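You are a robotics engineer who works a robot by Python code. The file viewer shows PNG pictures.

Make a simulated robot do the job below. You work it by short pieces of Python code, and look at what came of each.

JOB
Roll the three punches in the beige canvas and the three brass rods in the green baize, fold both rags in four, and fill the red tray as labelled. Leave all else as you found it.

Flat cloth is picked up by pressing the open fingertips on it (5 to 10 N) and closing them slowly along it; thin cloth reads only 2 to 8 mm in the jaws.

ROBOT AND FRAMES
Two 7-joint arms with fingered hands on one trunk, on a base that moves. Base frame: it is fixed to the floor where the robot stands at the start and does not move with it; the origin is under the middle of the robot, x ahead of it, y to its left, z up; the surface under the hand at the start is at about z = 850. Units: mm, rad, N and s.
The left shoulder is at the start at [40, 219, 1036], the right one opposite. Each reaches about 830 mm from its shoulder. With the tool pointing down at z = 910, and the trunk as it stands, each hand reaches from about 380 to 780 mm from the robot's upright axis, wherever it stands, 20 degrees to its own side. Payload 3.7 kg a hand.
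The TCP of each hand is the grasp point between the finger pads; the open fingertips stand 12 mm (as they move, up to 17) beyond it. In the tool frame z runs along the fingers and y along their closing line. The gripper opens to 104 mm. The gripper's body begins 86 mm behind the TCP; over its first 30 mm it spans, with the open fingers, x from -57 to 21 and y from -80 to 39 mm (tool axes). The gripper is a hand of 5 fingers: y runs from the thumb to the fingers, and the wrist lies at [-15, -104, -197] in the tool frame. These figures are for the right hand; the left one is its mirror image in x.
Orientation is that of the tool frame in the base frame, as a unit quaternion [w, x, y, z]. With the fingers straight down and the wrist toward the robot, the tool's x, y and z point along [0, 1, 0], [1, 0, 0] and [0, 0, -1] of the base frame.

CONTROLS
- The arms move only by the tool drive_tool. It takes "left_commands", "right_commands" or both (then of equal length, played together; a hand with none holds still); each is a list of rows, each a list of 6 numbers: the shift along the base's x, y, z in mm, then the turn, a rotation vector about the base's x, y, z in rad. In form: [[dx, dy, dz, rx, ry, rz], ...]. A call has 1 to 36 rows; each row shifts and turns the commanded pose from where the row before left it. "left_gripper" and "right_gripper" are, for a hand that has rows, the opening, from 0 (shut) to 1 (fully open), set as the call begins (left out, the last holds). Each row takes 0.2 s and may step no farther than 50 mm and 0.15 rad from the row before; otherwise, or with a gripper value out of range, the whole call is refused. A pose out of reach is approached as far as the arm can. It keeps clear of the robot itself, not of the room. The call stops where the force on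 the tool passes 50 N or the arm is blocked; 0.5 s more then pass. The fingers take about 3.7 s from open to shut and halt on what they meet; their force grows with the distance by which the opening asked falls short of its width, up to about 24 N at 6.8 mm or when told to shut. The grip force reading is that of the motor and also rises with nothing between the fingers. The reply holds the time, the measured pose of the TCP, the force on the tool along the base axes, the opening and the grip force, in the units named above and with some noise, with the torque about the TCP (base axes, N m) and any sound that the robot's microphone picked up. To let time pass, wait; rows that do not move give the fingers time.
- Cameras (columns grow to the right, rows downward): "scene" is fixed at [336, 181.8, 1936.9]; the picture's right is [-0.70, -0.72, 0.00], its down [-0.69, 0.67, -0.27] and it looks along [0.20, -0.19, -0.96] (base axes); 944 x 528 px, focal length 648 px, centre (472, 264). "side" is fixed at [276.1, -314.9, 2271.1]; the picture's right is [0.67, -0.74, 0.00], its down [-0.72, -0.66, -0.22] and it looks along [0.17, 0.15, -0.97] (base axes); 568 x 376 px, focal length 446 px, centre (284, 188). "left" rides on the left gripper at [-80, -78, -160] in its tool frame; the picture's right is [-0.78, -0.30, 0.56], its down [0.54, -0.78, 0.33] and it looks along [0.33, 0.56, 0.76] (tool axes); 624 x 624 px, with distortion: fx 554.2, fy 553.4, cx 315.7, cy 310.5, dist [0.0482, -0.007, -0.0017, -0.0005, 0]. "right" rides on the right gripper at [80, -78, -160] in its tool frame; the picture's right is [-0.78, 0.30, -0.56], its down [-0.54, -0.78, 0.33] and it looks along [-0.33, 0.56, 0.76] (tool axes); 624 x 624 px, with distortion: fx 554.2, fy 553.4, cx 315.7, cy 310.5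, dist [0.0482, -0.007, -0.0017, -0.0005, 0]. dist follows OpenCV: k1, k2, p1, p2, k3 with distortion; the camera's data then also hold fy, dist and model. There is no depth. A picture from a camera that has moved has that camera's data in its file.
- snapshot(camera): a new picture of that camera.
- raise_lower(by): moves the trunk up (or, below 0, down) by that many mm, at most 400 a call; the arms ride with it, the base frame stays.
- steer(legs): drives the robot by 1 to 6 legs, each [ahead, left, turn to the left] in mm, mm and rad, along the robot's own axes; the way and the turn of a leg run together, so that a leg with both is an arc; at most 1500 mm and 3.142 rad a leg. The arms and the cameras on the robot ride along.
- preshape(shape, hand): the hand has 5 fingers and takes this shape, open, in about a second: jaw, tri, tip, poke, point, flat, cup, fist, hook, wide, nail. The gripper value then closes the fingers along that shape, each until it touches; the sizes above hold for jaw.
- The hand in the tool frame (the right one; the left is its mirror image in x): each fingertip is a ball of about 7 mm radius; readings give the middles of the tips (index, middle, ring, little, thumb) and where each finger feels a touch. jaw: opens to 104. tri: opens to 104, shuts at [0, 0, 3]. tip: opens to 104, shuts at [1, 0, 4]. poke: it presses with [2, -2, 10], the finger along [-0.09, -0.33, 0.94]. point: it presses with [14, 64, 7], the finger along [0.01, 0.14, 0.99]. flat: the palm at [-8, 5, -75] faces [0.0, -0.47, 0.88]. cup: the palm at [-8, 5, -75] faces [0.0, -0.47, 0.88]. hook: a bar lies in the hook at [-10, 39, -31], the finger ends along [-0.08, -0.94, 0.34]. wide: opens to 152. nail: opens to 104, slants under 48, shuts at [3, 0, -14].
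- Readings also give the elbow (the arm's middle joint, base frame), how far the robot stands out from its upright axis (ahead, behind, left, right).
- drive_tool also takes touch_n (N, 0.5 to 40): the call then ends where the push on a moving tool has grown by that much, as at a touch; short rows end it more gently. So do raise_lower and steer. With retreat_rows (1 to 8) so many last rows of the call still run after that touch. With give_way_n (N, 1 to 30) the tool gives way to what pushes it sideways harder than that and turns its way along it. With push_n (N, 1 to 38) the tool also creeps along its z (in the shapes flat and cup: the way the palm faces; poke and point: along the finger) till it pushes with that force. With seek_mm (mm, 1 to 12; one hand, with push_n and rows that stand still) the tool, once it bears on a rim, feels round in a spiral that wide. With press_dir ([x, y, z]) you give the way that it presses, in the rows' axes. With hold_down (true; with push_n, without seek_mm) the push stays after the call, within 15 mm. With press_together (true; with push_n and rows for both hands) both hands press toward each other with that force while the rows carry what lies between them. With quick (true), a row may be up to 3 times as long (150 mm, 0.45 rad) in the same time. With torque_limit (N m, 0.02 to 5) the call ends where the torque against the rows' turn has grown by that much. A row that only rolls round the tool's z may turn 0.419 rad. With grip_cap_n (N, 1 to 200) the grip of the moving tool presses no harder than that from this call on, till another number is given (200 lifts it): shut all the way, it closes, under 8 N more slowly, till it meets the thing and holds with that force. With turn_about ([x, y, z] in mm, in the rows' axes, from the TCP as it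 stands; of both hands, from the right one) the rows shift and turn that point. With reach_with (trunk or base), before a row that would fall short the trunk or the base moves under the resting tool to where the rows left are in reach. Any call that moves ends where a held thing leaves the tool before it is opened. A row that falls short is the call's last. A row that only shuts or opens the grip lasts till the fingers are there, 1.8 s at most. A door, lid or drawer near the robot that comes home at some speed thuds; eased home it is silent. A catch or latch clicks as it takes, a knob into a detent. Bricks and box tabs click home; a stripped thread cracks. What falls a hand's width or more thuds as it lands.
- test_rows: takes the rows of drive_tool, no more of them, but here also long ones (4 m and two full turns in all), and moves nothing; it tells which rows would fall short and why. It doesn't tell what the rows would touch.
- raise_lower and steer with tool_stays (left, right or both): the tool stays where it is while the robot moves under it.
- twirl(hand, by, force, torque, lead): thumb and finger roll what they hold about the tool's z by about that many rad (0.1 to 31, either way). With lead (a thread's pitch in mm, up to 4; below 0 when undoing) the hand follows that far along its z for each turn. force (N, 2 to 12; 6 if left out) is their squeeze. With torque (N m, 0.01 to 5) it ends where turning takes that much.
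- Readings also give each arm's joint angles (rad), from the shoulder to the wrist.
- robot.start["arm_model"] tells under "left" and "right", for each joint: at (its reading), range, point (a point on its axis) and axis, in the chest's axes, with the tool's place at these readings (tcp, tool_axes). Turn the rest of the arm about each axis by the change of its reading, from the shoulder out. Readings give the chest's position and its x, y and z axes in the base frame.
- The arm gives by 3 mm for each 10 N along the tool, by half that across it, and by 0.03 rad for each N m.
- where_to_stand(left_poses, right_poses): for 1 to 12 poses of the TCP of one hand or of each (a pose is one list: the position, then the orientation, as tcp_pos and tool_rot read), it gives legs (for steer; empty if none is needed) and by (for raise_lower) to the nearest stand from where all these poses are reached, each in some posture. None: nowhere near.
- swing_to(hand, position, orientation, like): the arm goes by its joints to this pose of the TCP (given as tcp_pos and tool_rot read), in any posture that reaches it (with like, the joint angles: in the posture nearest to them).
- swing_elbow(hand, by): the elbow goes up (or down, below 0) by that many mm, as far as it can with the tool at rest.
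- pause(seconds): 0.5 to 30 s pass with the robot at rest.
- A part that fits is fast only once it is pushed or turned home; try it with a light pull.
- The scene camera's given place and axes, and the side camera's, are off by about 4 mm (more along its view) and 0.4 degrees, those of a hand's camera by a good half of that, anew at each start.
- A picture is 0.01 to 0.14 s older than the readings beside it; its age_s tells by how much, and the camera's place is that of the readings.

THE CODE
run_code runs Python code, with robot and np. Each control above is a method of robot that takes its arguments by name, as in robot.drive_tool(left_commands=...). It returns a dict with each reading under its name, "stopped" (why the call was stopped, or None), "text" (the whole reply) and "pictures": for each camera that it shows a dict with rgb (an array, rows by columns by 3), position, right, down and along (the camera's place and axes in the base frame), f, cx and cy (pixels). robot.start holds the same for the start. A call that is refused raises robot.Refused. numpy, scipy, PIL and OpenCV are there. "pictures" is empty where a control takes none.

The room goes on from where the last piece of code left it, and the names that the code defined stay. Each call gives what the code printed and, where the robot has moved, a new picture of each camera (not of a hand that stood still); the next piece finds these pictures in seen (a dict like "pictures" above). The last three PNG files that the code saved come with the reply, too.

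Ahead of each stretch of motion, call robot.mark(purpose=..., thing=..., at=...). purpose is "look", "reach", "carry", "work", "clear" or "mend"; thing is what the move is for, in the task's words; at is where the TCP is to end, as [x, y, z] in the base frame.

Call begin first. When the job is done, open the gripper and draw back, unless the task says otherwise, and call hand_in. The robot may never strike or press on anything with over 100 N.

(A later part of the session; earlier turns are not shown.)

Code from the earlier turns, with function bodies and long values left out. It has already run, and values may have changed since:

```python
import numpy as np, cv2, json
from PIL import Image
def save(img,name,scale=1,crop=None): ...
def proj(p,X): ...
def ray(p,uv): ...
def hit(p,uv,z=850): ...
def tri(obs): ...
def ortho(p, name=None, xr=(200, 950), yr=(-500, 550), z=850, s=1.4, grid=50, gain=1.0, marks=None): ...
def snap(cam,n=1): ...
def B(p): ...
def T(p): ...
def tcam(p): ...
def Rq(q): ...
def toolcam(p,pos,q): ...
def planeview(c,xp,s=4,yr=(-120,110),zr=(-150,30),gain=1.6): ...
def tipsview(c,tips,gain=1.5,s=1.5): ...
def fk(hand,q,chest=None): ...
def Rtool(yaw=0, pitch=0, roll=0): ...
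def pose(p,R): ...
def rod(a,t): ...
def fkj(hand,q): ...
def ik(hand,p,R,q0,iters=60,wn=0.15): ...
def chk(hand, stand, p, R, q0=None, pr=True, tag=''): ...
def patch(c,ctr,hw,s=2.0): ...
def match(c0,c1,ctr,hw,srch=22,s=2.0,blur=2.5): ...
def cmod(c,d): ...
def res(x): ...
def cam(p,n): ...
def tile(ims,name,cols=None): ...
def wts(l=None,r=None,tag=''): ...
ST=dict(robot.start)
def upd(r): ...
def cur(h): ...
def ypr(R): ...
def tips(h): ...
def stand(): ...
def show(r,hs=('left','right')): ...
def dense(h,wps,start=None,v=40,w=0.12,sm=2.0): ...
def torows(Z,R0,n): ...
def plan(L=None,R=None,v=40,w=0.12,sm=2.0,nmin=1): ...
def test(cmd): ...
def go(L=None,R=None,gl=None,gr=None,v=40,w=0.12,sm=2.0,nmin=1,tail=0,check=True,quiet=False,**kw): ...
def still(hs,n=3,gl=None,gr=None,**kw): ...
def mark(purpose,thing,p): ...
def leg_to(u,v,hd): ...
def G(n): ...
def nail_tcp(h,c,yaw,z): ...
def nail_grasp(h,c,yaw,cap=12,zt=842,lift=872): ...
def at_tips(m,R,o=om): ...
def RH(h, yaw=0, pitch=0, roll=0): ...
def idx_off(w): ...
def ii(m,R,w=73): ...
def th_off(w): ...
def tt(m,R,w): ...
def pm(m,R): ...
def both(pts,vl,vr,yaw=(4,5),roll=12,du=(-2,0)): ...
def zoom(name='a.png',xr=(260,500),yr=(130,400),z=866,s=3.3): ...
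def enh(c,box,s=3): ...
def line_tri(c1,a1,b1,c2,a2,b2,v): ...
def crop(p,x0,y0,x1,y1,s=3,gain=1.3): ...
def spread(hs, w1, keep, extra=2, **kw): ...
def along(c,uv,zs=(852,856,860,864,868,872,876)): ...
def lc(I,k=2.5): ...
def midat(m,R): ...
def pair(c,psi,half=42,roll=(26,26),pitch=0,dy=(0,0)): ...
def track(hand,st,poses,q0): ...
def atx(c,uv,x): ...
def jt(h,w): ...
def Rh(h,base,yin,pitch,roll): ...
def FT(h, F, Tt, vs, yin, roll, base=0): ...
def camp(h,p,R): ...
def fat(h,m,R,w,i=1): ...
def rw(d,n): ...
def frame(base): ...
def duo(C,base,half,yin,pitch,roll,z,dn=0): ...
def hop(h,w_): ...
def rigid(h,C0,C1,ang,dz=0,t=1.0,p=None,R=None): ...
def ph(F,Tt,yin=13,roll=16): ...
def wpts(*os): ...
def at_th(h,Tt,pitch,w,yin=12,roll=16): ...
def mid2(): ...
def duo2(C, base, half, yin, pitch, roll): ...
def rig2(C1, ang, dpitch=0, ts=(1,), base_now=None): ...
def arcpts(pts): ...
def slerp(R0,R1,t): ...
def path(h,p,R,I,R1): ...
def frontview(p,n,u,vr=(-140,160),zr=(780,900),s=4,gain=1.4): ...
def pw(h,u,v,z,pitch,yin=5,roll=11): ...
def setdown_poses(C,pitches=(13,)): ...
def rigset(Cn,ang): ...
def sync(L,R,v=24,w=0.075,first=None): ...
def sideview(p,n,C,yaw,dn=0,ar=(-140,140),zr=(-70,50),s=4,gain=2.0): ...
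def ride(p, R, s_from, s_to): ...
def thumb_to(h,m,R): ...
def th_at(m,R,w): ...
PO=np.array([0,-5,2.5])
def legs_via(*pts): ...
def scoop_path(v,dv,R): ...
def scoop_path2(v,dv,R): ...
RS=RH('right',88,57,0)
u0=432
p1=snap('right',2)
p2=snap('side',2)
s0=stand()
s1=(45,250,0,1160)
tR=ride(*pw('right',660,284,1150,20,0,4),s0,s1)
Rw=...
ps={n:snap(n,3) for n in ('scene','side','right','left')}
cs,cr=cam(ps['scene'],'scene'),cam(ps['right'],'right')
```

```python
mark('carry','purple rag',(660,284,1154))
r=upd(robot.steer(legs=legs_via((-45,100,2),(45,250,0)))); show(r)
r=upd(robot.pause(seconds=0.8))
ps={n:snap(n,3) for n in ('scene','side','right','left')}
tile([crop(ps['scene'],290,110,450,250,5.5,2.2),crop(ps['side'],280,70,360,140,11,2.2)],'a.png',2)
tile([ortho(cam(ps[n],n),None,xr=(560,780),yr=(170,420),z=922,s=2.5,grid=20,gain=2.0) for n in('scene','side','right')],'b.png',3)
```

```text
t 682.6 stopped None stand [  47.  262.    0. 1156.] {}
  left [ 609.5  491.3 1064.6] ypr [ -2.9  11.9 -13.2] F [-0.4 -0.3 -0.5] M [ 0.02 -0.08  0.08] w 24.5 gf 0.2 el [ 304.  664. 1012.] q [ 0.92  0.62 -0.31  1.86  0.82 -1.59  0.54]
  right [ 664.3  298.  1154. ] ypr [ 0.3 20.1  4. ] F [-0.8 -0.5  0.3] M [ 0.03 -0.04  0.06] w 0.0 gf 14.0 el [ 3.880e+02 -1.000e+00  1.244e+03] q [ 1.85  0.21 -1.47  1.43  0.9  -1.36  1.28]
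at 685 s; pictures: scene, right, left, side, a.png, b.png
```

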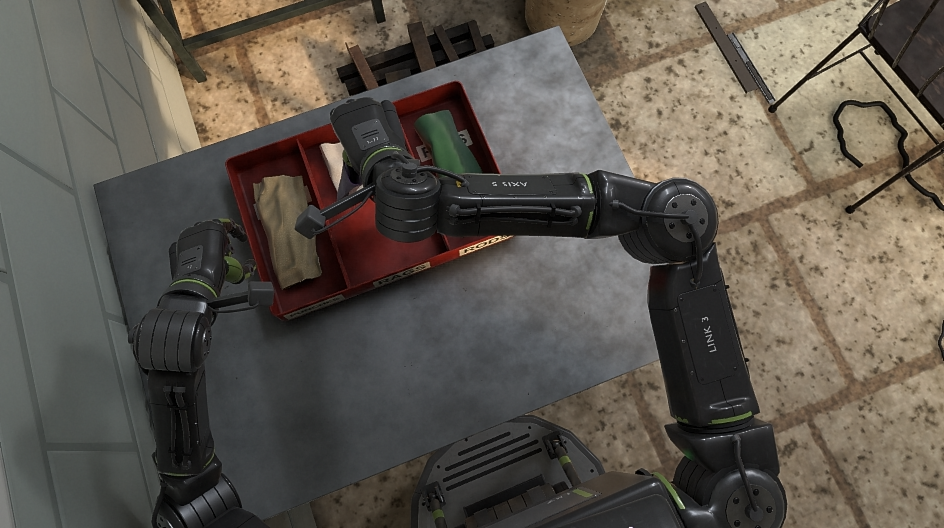

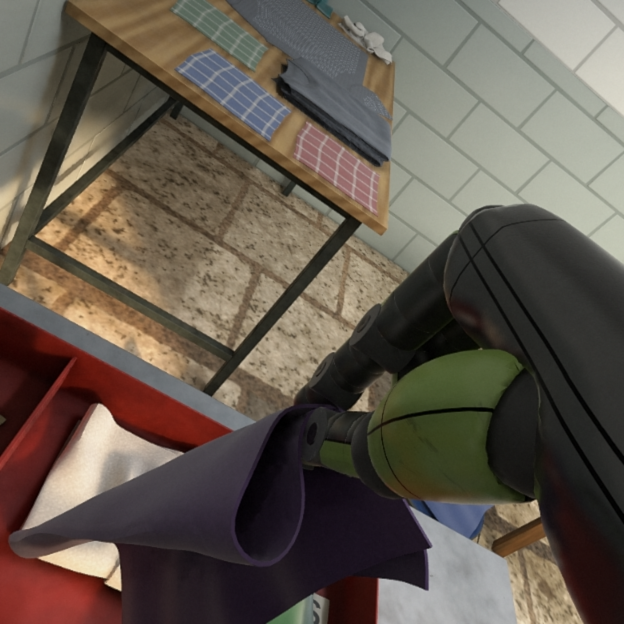

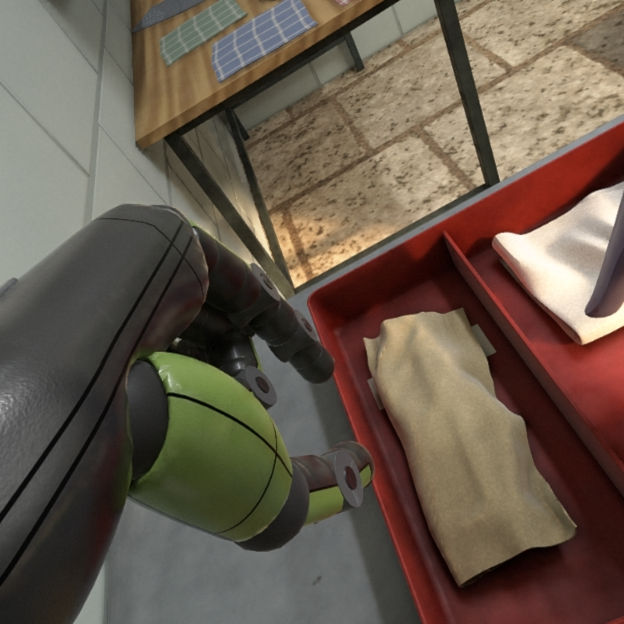

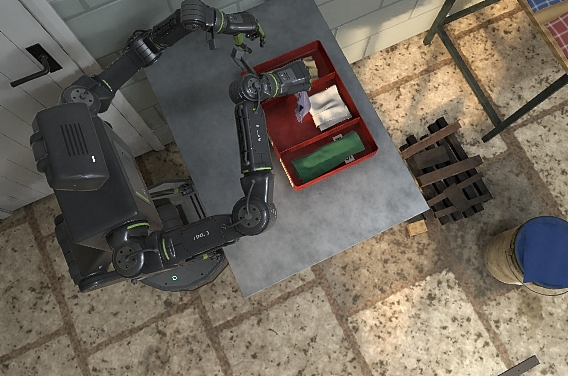

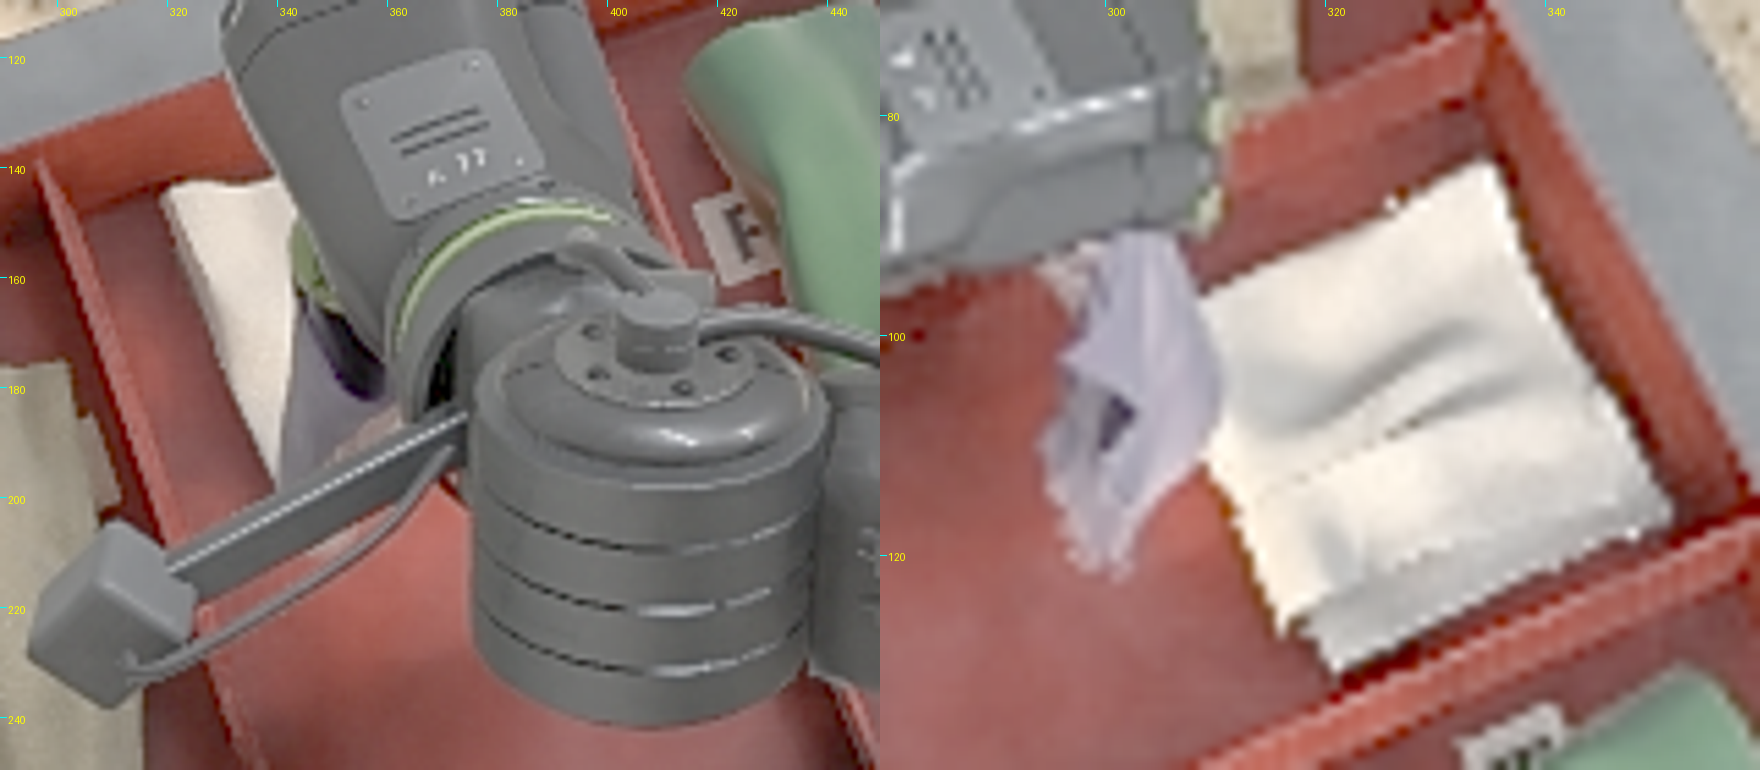

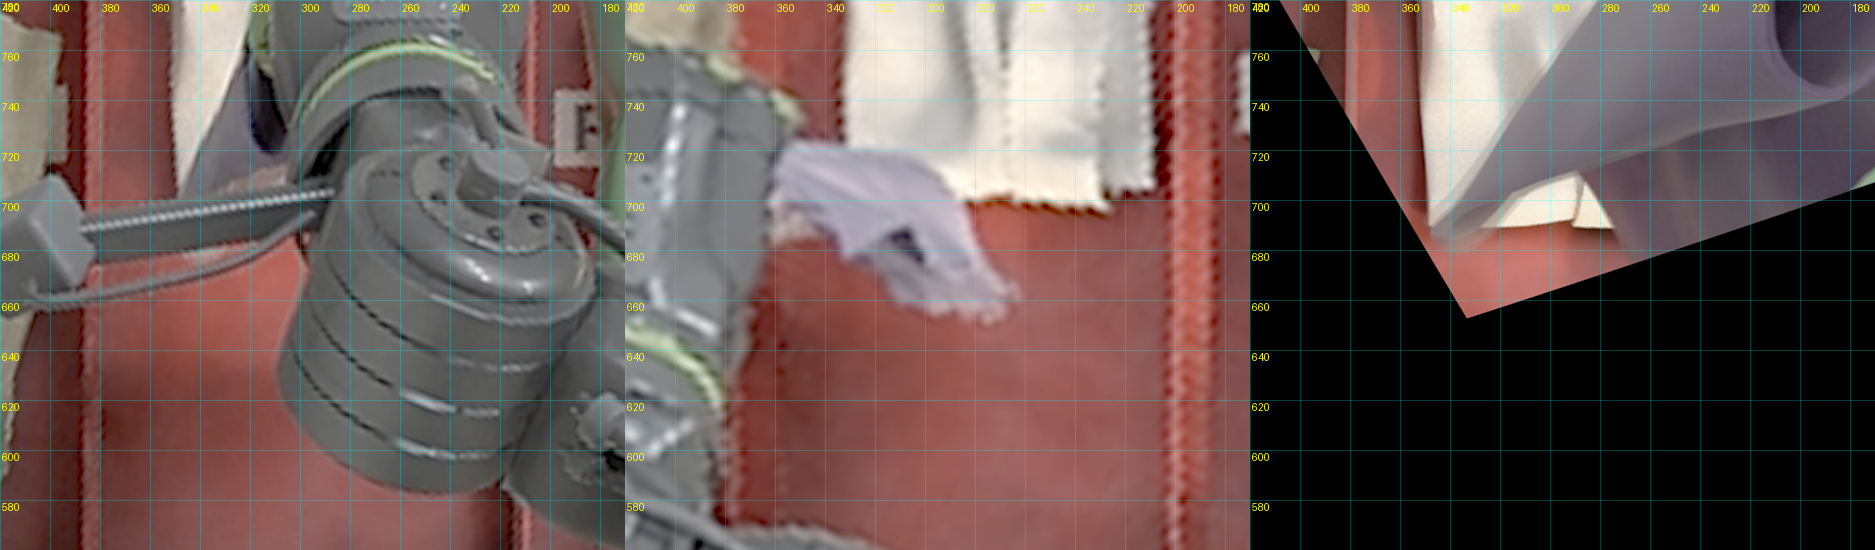

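```python
pts=[(688,295,1118,18),(700,293,1090,14),(688,292,1062,14),(652,292,1024,18),(606,293,990,18),(566,294,970,14)]
Rw=[pw('right',u,v,z,20+i*0.8,0,3)+(sp,) for i,(u,v,z,sp) in enumerate(pts)]
mark('work','purple rag',Rw[-1][0])
r=go(None,Rw,tail=1)
ps={n:snap(n,2) for n in ('scene','side','right','left')}
tile([ortho(cam(ps[n],n),None,xr=(520,860),yr=(180,410),z=858,s=2.7,grid=20,gain=1.8) for n in('scene','side','right')],'b.png',3)
```

```text
t 688.8 stopped None stand [  47.  261.    0. 1152.] {"right joints allow a turn about the tool's z of": [1.571, -1.222]}
  right [569.3 293.5 974. ] ypr [-0.  23.7  3. ] F [-0.5 -0.4  0.6] M [0.01 0.   0.05] w 0.0 gf 14.3 el [ 396.  -24. 1148.] q [ 1.56  0.28 -1.7   1.93  0.46 -1.55  1.74]
at 689 s; pictures: scene, right, side, b.png
```

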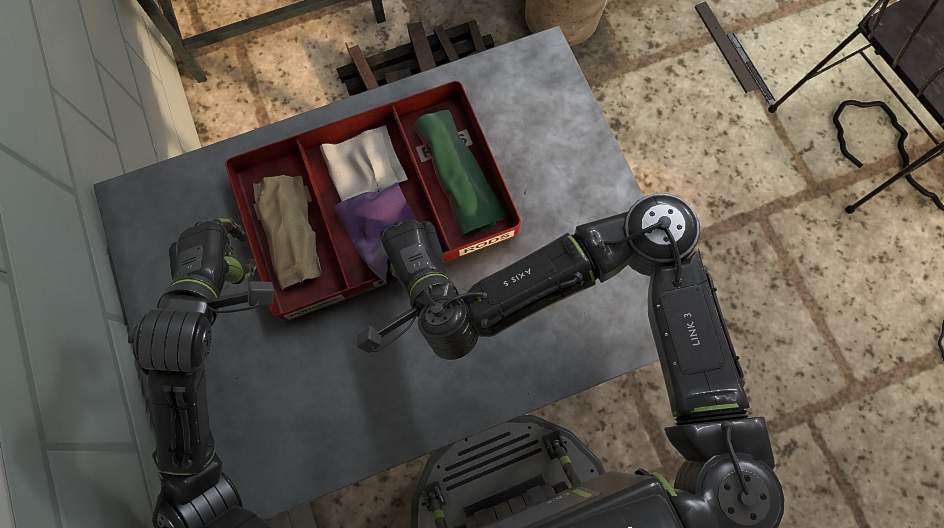

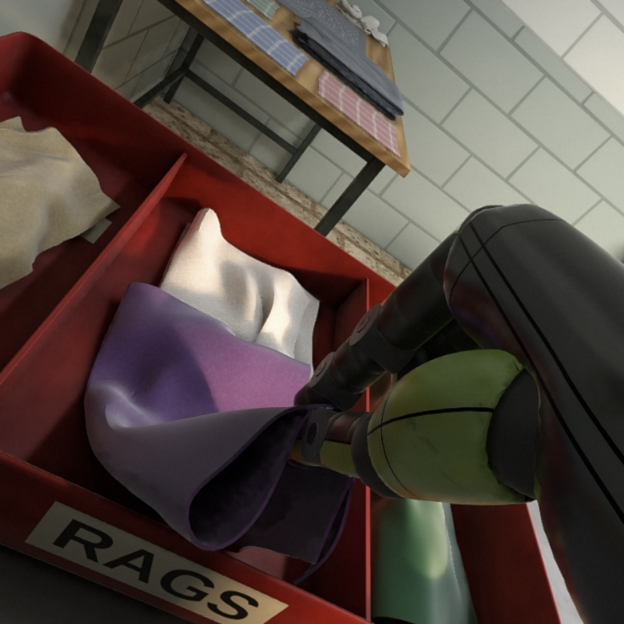

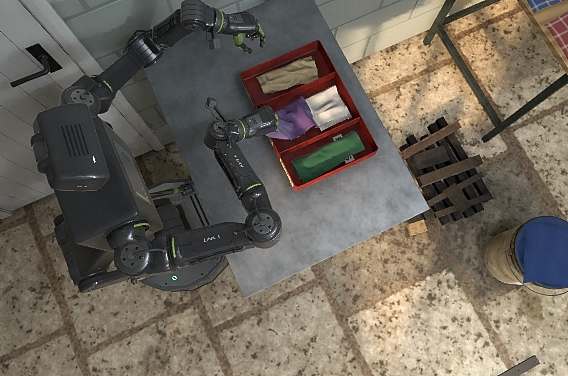

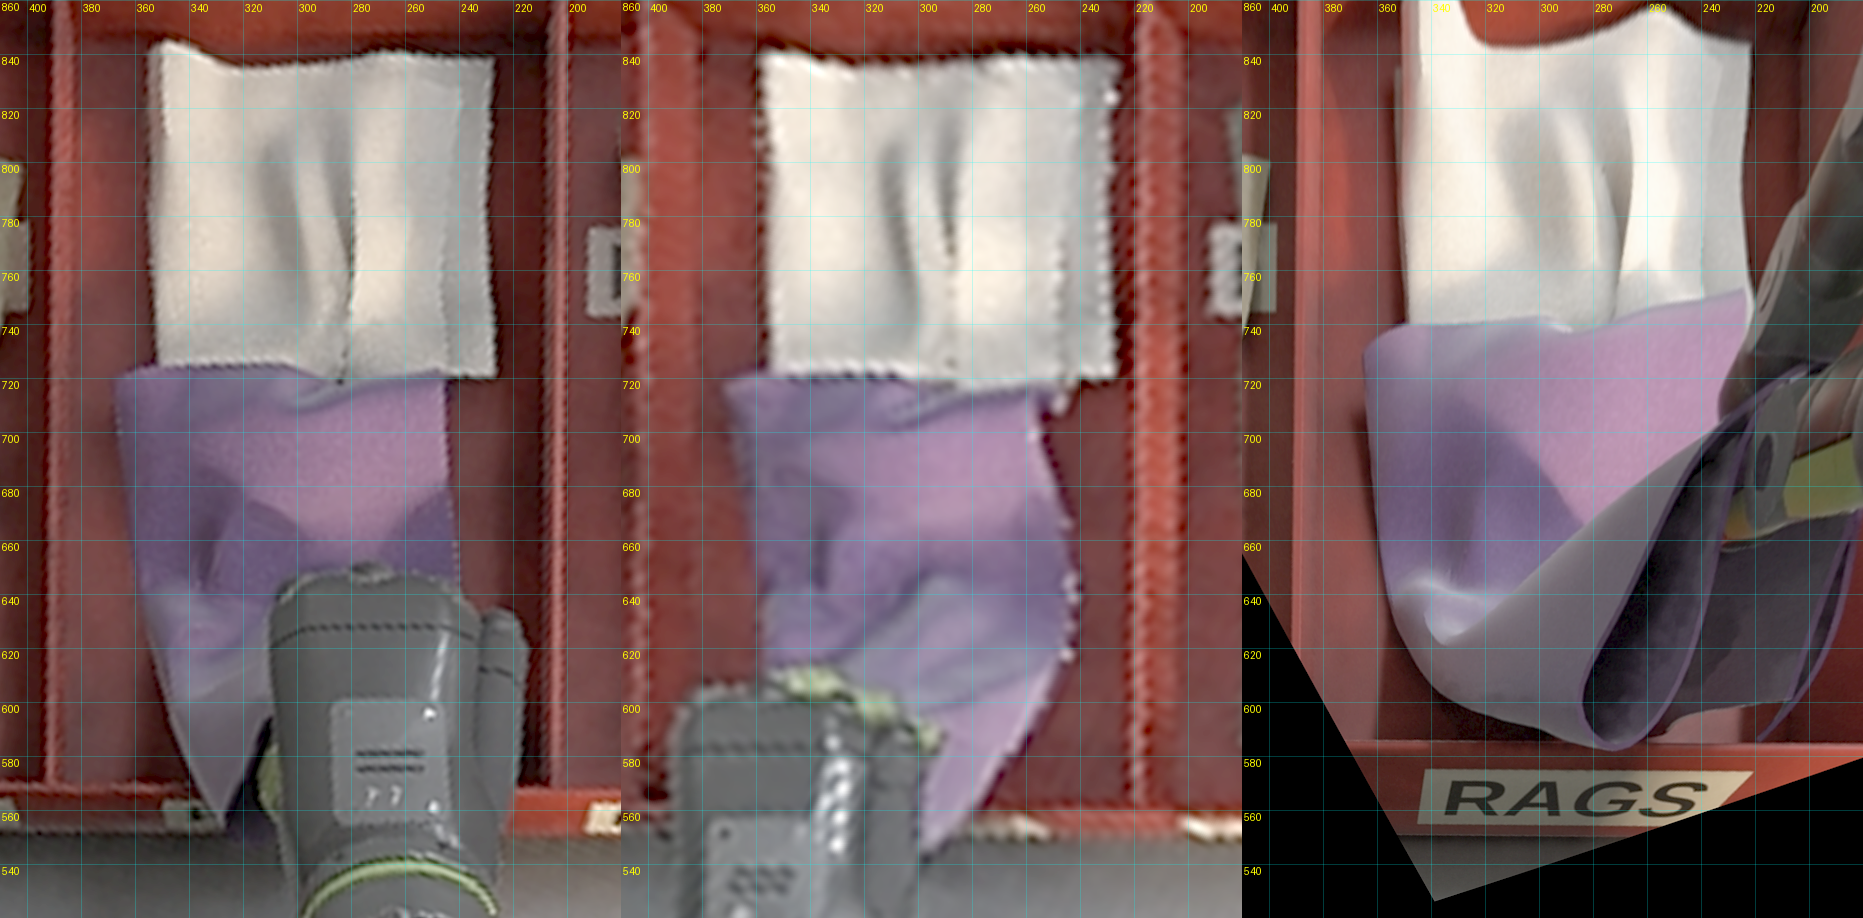

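```python
Rw=[pw('right',540,292,964,25,0,3)+(9,)]
mark('work','purple rag',Rw[-1][0])
r=go(None,Rw,tail=2)
ps={n:snap(n,2) for n in ('scene','side','right')}
tile([ortho(cam(ps[n],n),None,xr=(520,780),yr=(180,410),z=858,s=2.7,grid=20,gain=1.8) for n in('scene','side','right')],'b.png',3)
tile([crop(ps['right'],60,200,420,600,2.4,2.0)],'a.png',1)
```

```text
t 690.4 stopped None stand [  47.  261.    0. 1156.] {'left_mean force': [-0.37, 0.28, -0.44], 'right_mean force': [-0.36, -0.23, 0.75], "right joints allow a turn about the tool's z of": [1.396, -1.571]}
  right [544.  291.8 967.9] ypr [ 0.2 25.   2.7] F [-0.2 -0.3  0.9] M [-0.01  0.07  0.05] w 0.0 gf 14.1 el [ 397.  -23. 1146.] q [ 1.55  0.28 -1.73  2.02  0.4  -1.62  1.81]
at 690 s; pictures: scene, right, side, b.png, a.png
```

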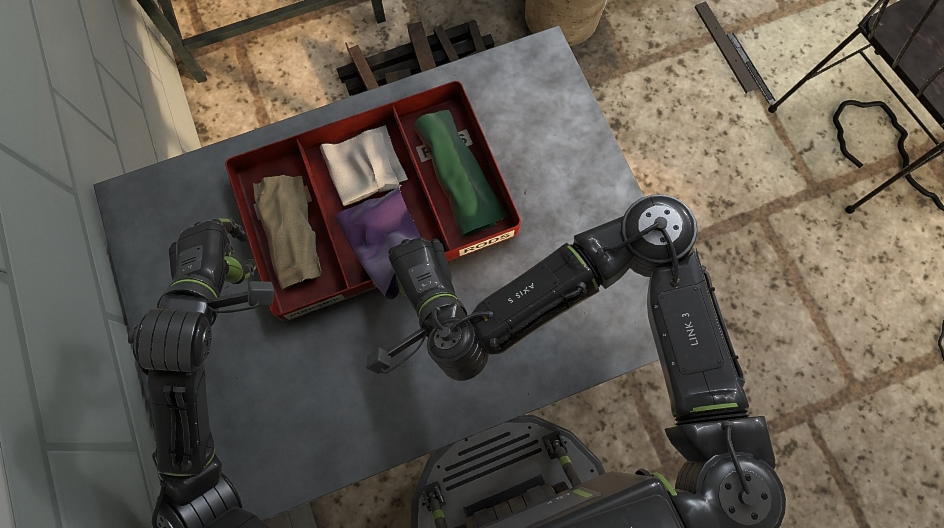

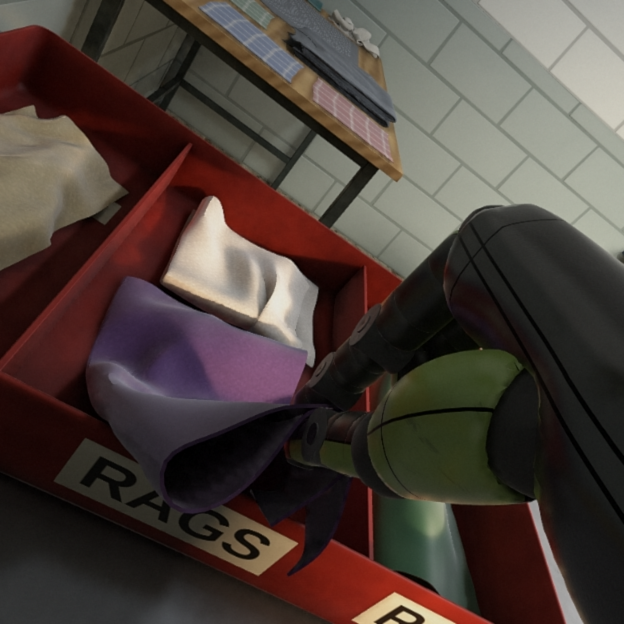

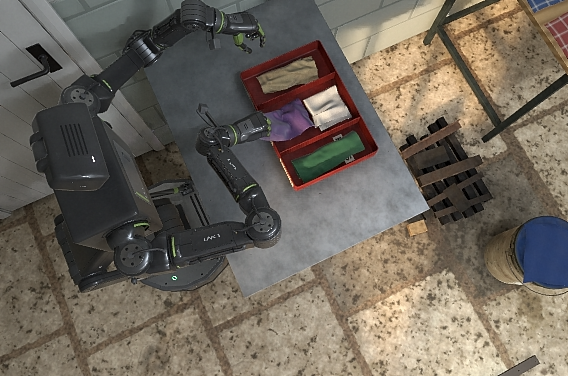

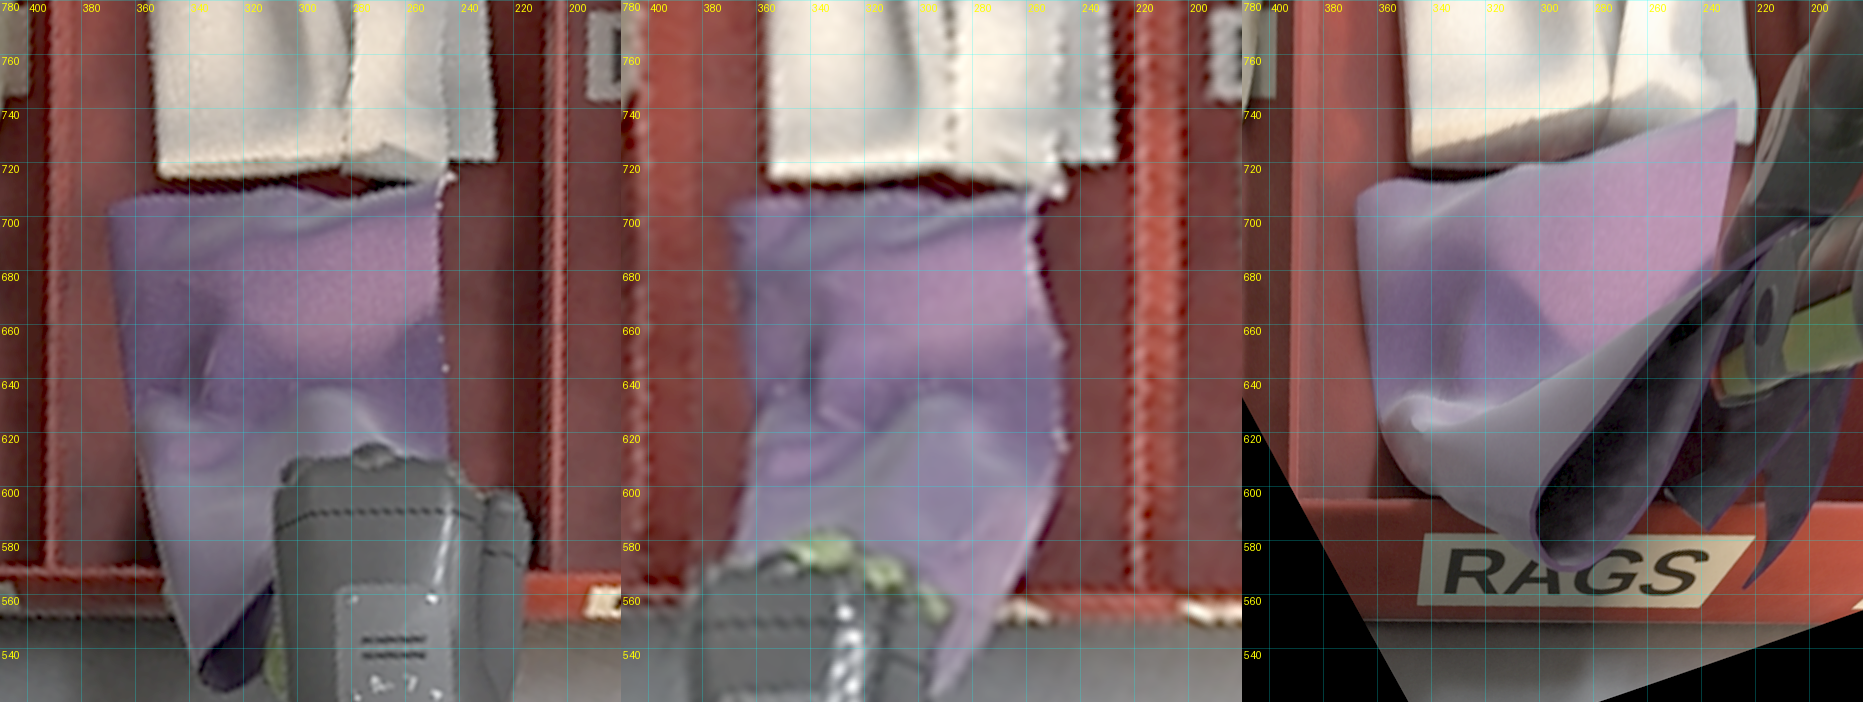

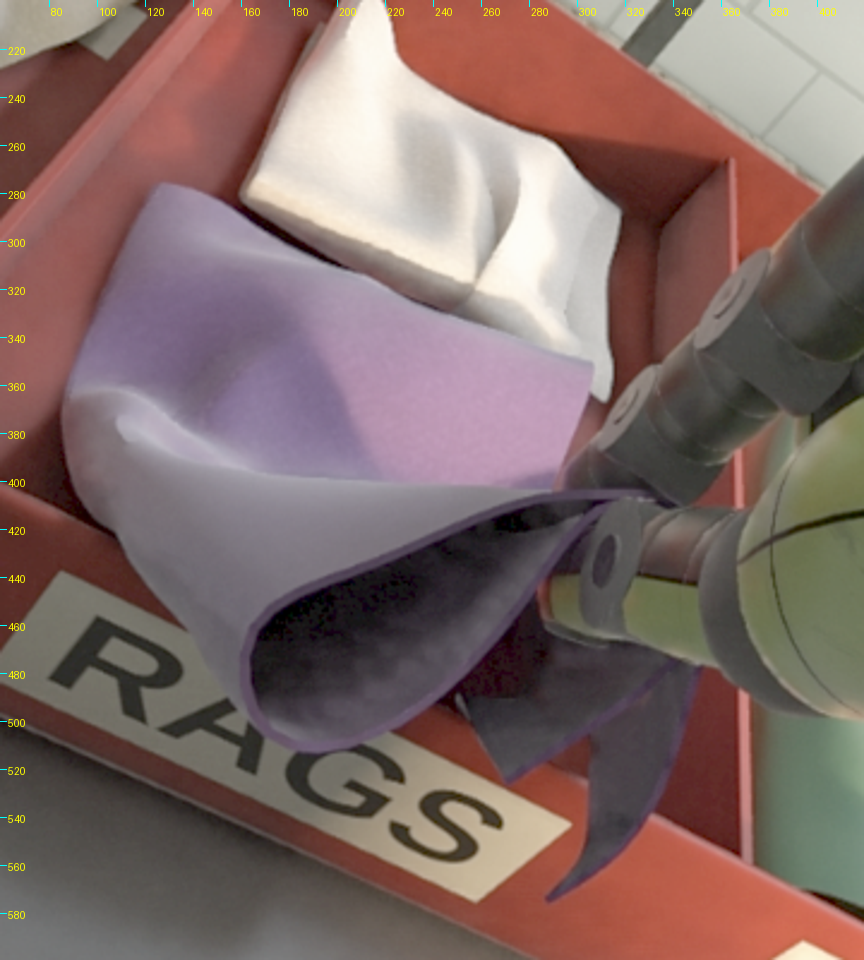

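```python
pts=[(562,291,1005,24,20),(610,290,1065,22,24),(655,289,1112,20,22),(700,288,1134,20,18)]
Rw=[pw('right',u,v,z,pt,0,3)+(sp,) for u,v,z,pt,sp in pts]
mark('mend','purple rag',Rw[-1][0])
r=go(None,Rw,tail=3)
ps={n:snap(n,2) for n in ('scene','side','right','left')}
tile([ortho(cam(ps[n],n),None,xr=(600,860),yr=(180,410),z=900,s=2.7,grid=20,gain=2.0) for n in('scene','side','right')],'b.png',3)
tile([crop(ps['right'],0,370,470,624,1.95,2.3),crop(ps['left'],480,100,624,400,2.2,2.2)],'a.png',2)
```

```text
t 693.9 stopped None stand [  47.  261.    0. 1157.] {'left_mean force': [-0.23, 0.29, -0.46], 'right_mean force': [-0.38, -0.2, 0.37], "right joints allow a turn about the tool's z of": [1.047, -1.571]}
  right [ 704.3  288.6 1138.8] ypr [ 0.  20.5  3.3] F [-0.3 -0.4  0.5] M [0.01 0.04 0.05] w 0.0 gf 14.0 el [ 394.    9. 1229.] q [ 1.79  0.18 -1.48  1.28  0.85 -1.27  1.19]
at 695 s; pictures: scene, right, side, b.png, a.png
```

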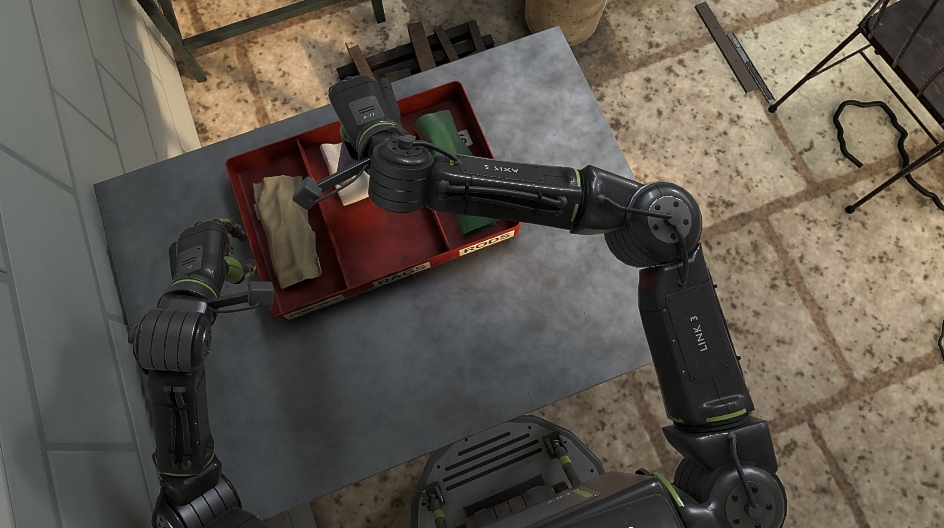

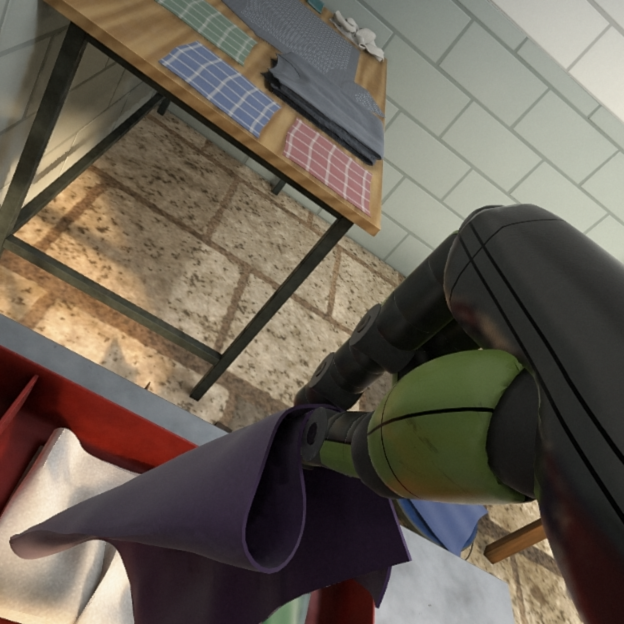

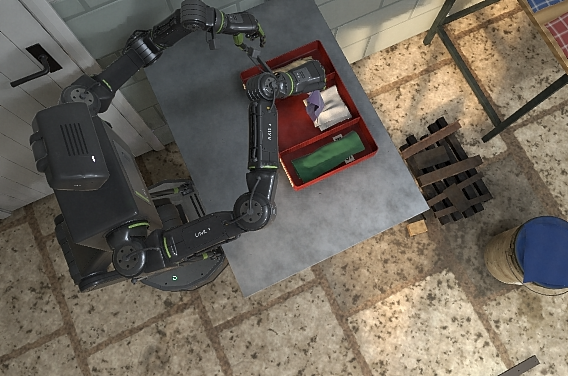

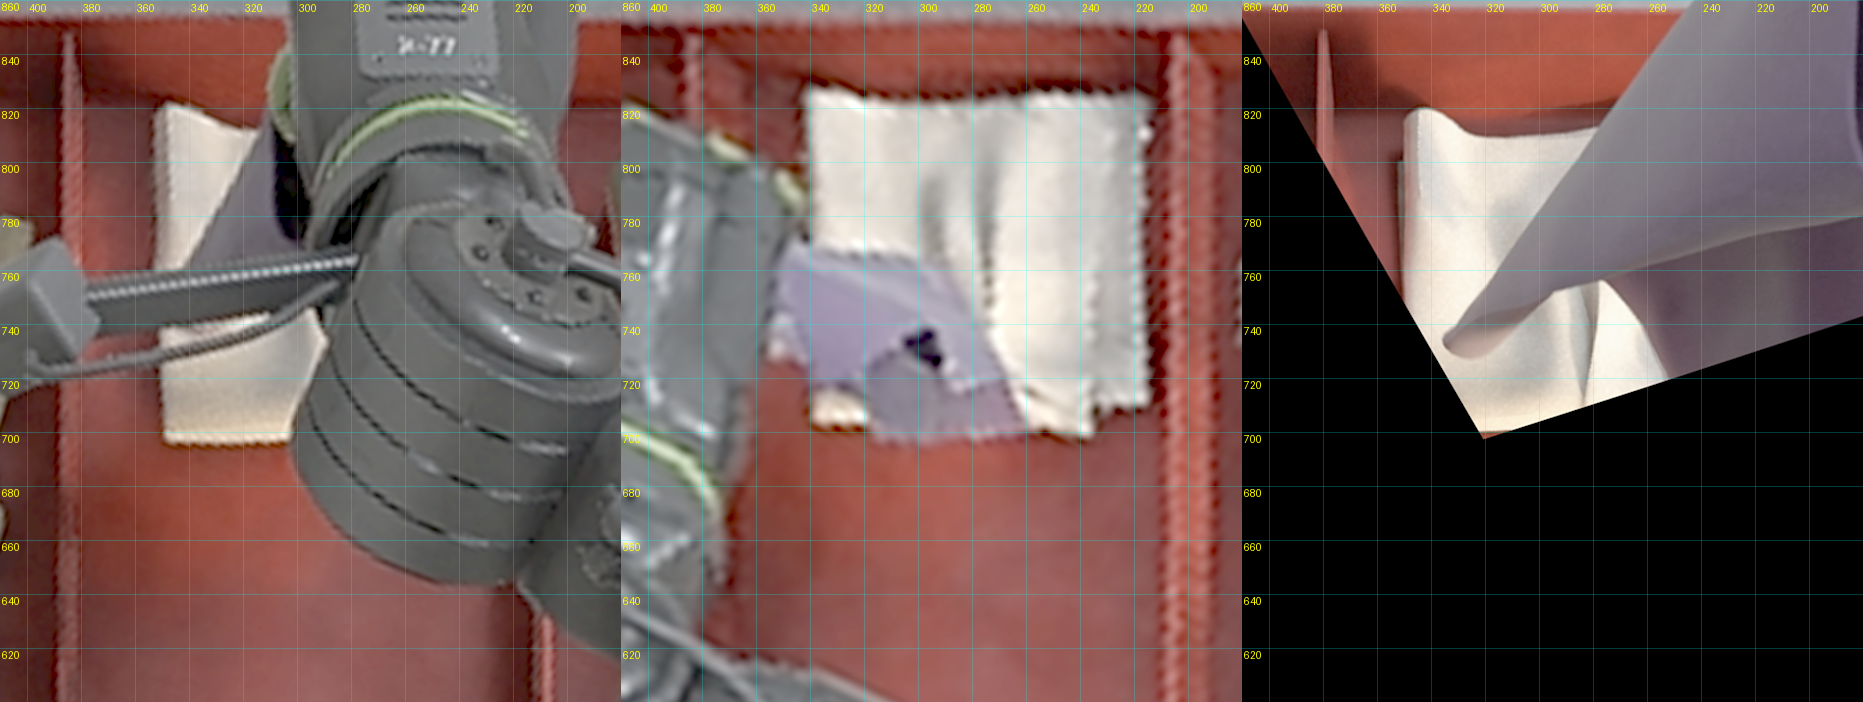

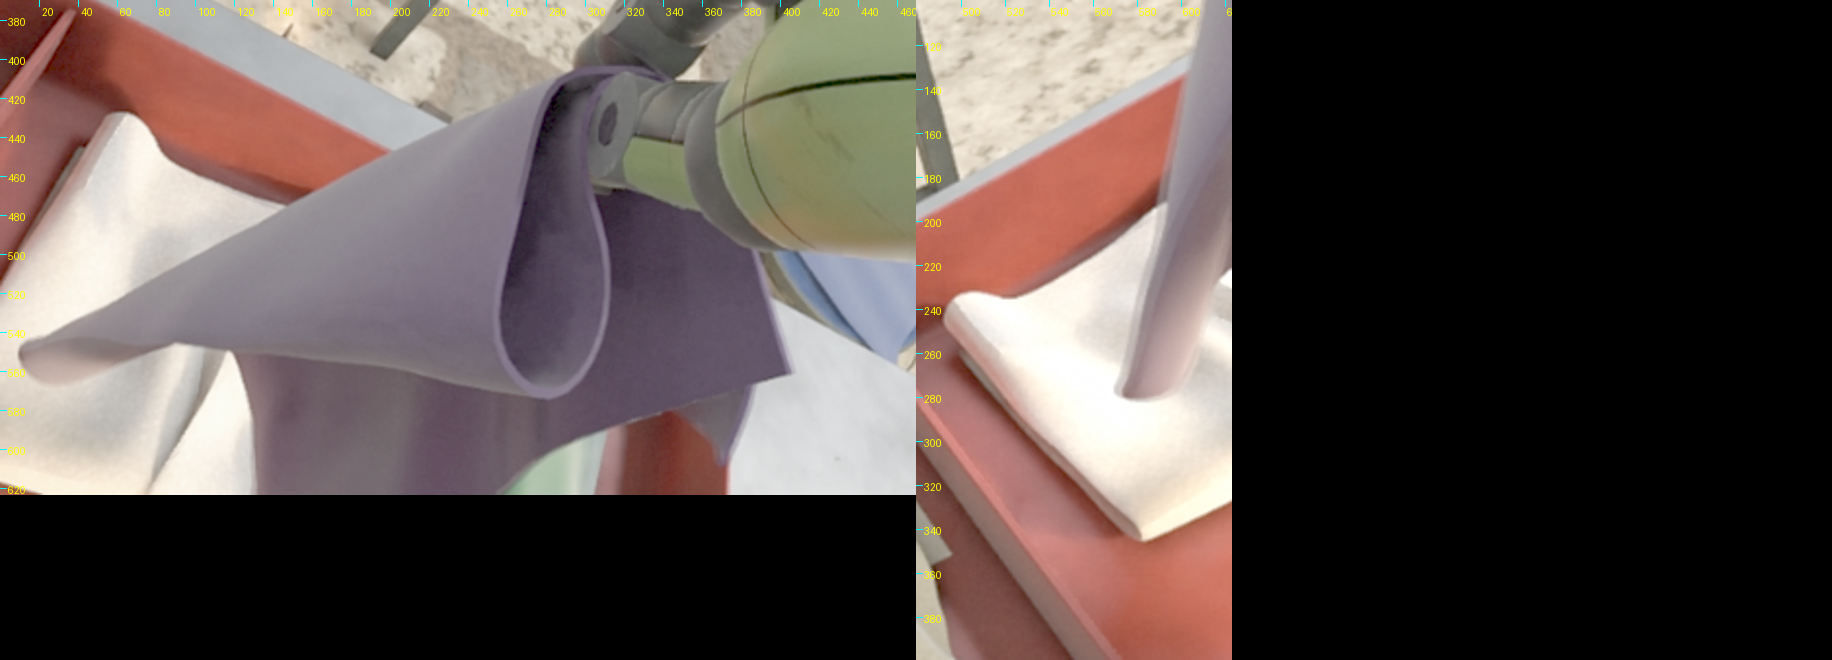

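```python
ps={n:snap(n,2) for n in ('scene','side','left','right')}
tile([ortho(cam(ps[n],n),None,xr=(480,900),yr=(60,540),z=880,s=1.9,grid=20,gain=1.3) for n in('scene','side')],'a.png',2)
tile([Image.fromarray(ps['left']['rgb']),Image.fromarray(ps['right']['rgb'])],'b.png',2)
print(cur('right')[0], ypr(cur('right')[1]), PO)
```

```text
[ 704.26447723  288.59308049 1138.8       ] [ 0.  20.5  3.3] [ 0.  -5.   2.5]
at 695 s; pictures: a.png, b.png
```

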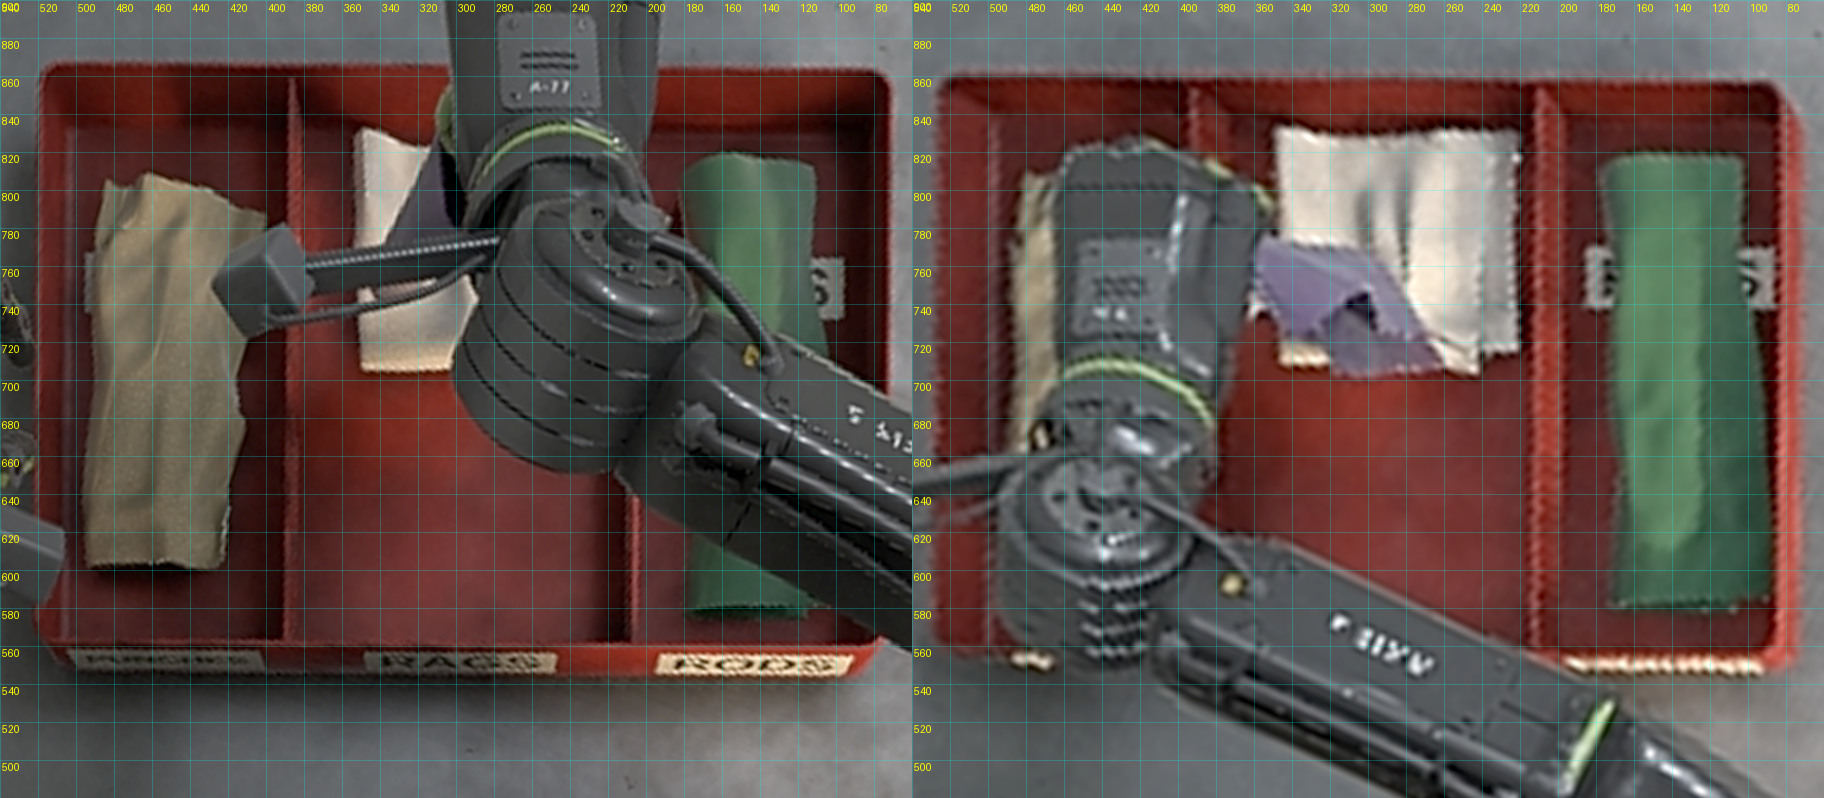

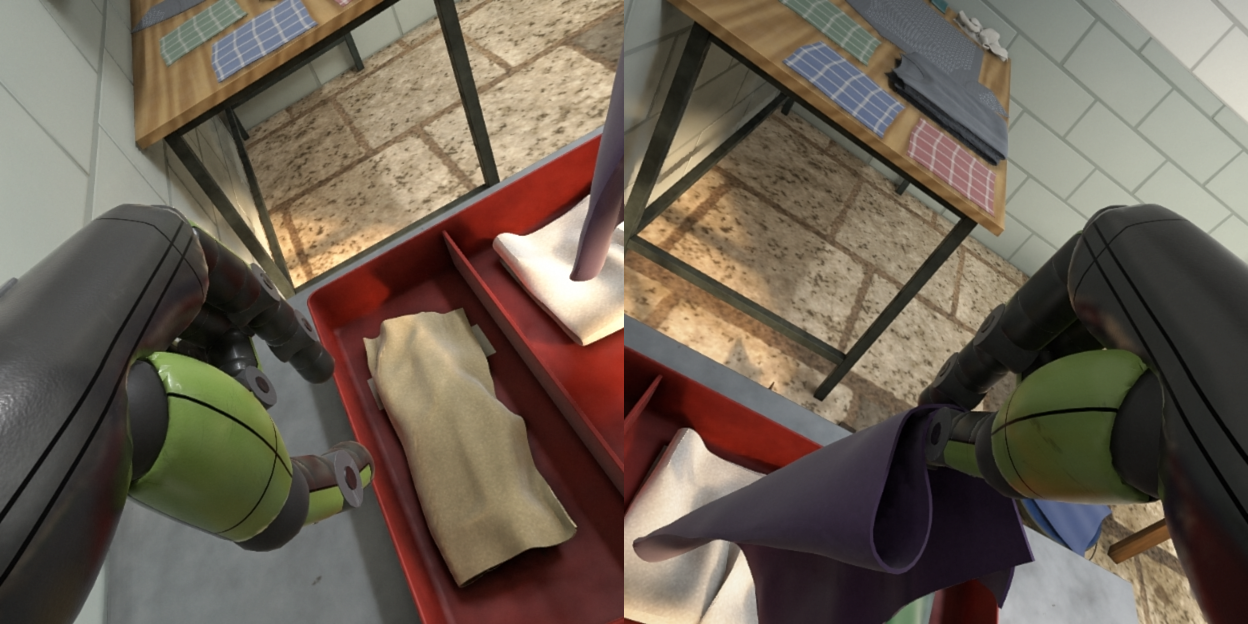

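```python
mark('work','purple rag: lay it in the RAGS part of the tray and fold it in four',(545,292,966))
r=go(R=[pw('right',714,288,1114,20,0,3),pw('right',675,289,1093,20,0,3),pw('right',635,290,1061,21,0,3),pw('right',600,292,1021,22,0,3)],v=14,sm=2.0)
ps={n:snap(n,2) for n in ('scene','side','left','right')}
tile([ortho(cam(ps[n],n),None,xr=(480,900),yr=(160,440),z=870,s=2.4,grid=20,gain=1.3) for n in('scene','side')],'a.png',2)
tile([Image.fromarray(ps['left']['rgb']),Image.fromarray(ps['right']['rgb'])],'b.png',2)
```

```text
t 698.7 stopped None stand [  47.  261.    0. 1154.] {"right joints allow a turn about the tool's z of": [1.92, -3.84]}
  right [ 603.2  291.7 1024.7] ypr [-0.3 21.7  2.8] F [-0.1 -0.2  0.6] M [-0.02  0.05  0.03] w 0.0 gf 13.9 el [ 395.  -24. 1178.] q [ 1.65  0.28 -1.61  1.8   0.61 -1.48  1.61]
at 699 s; pictures: scene, right, side, a.png, b.png
```

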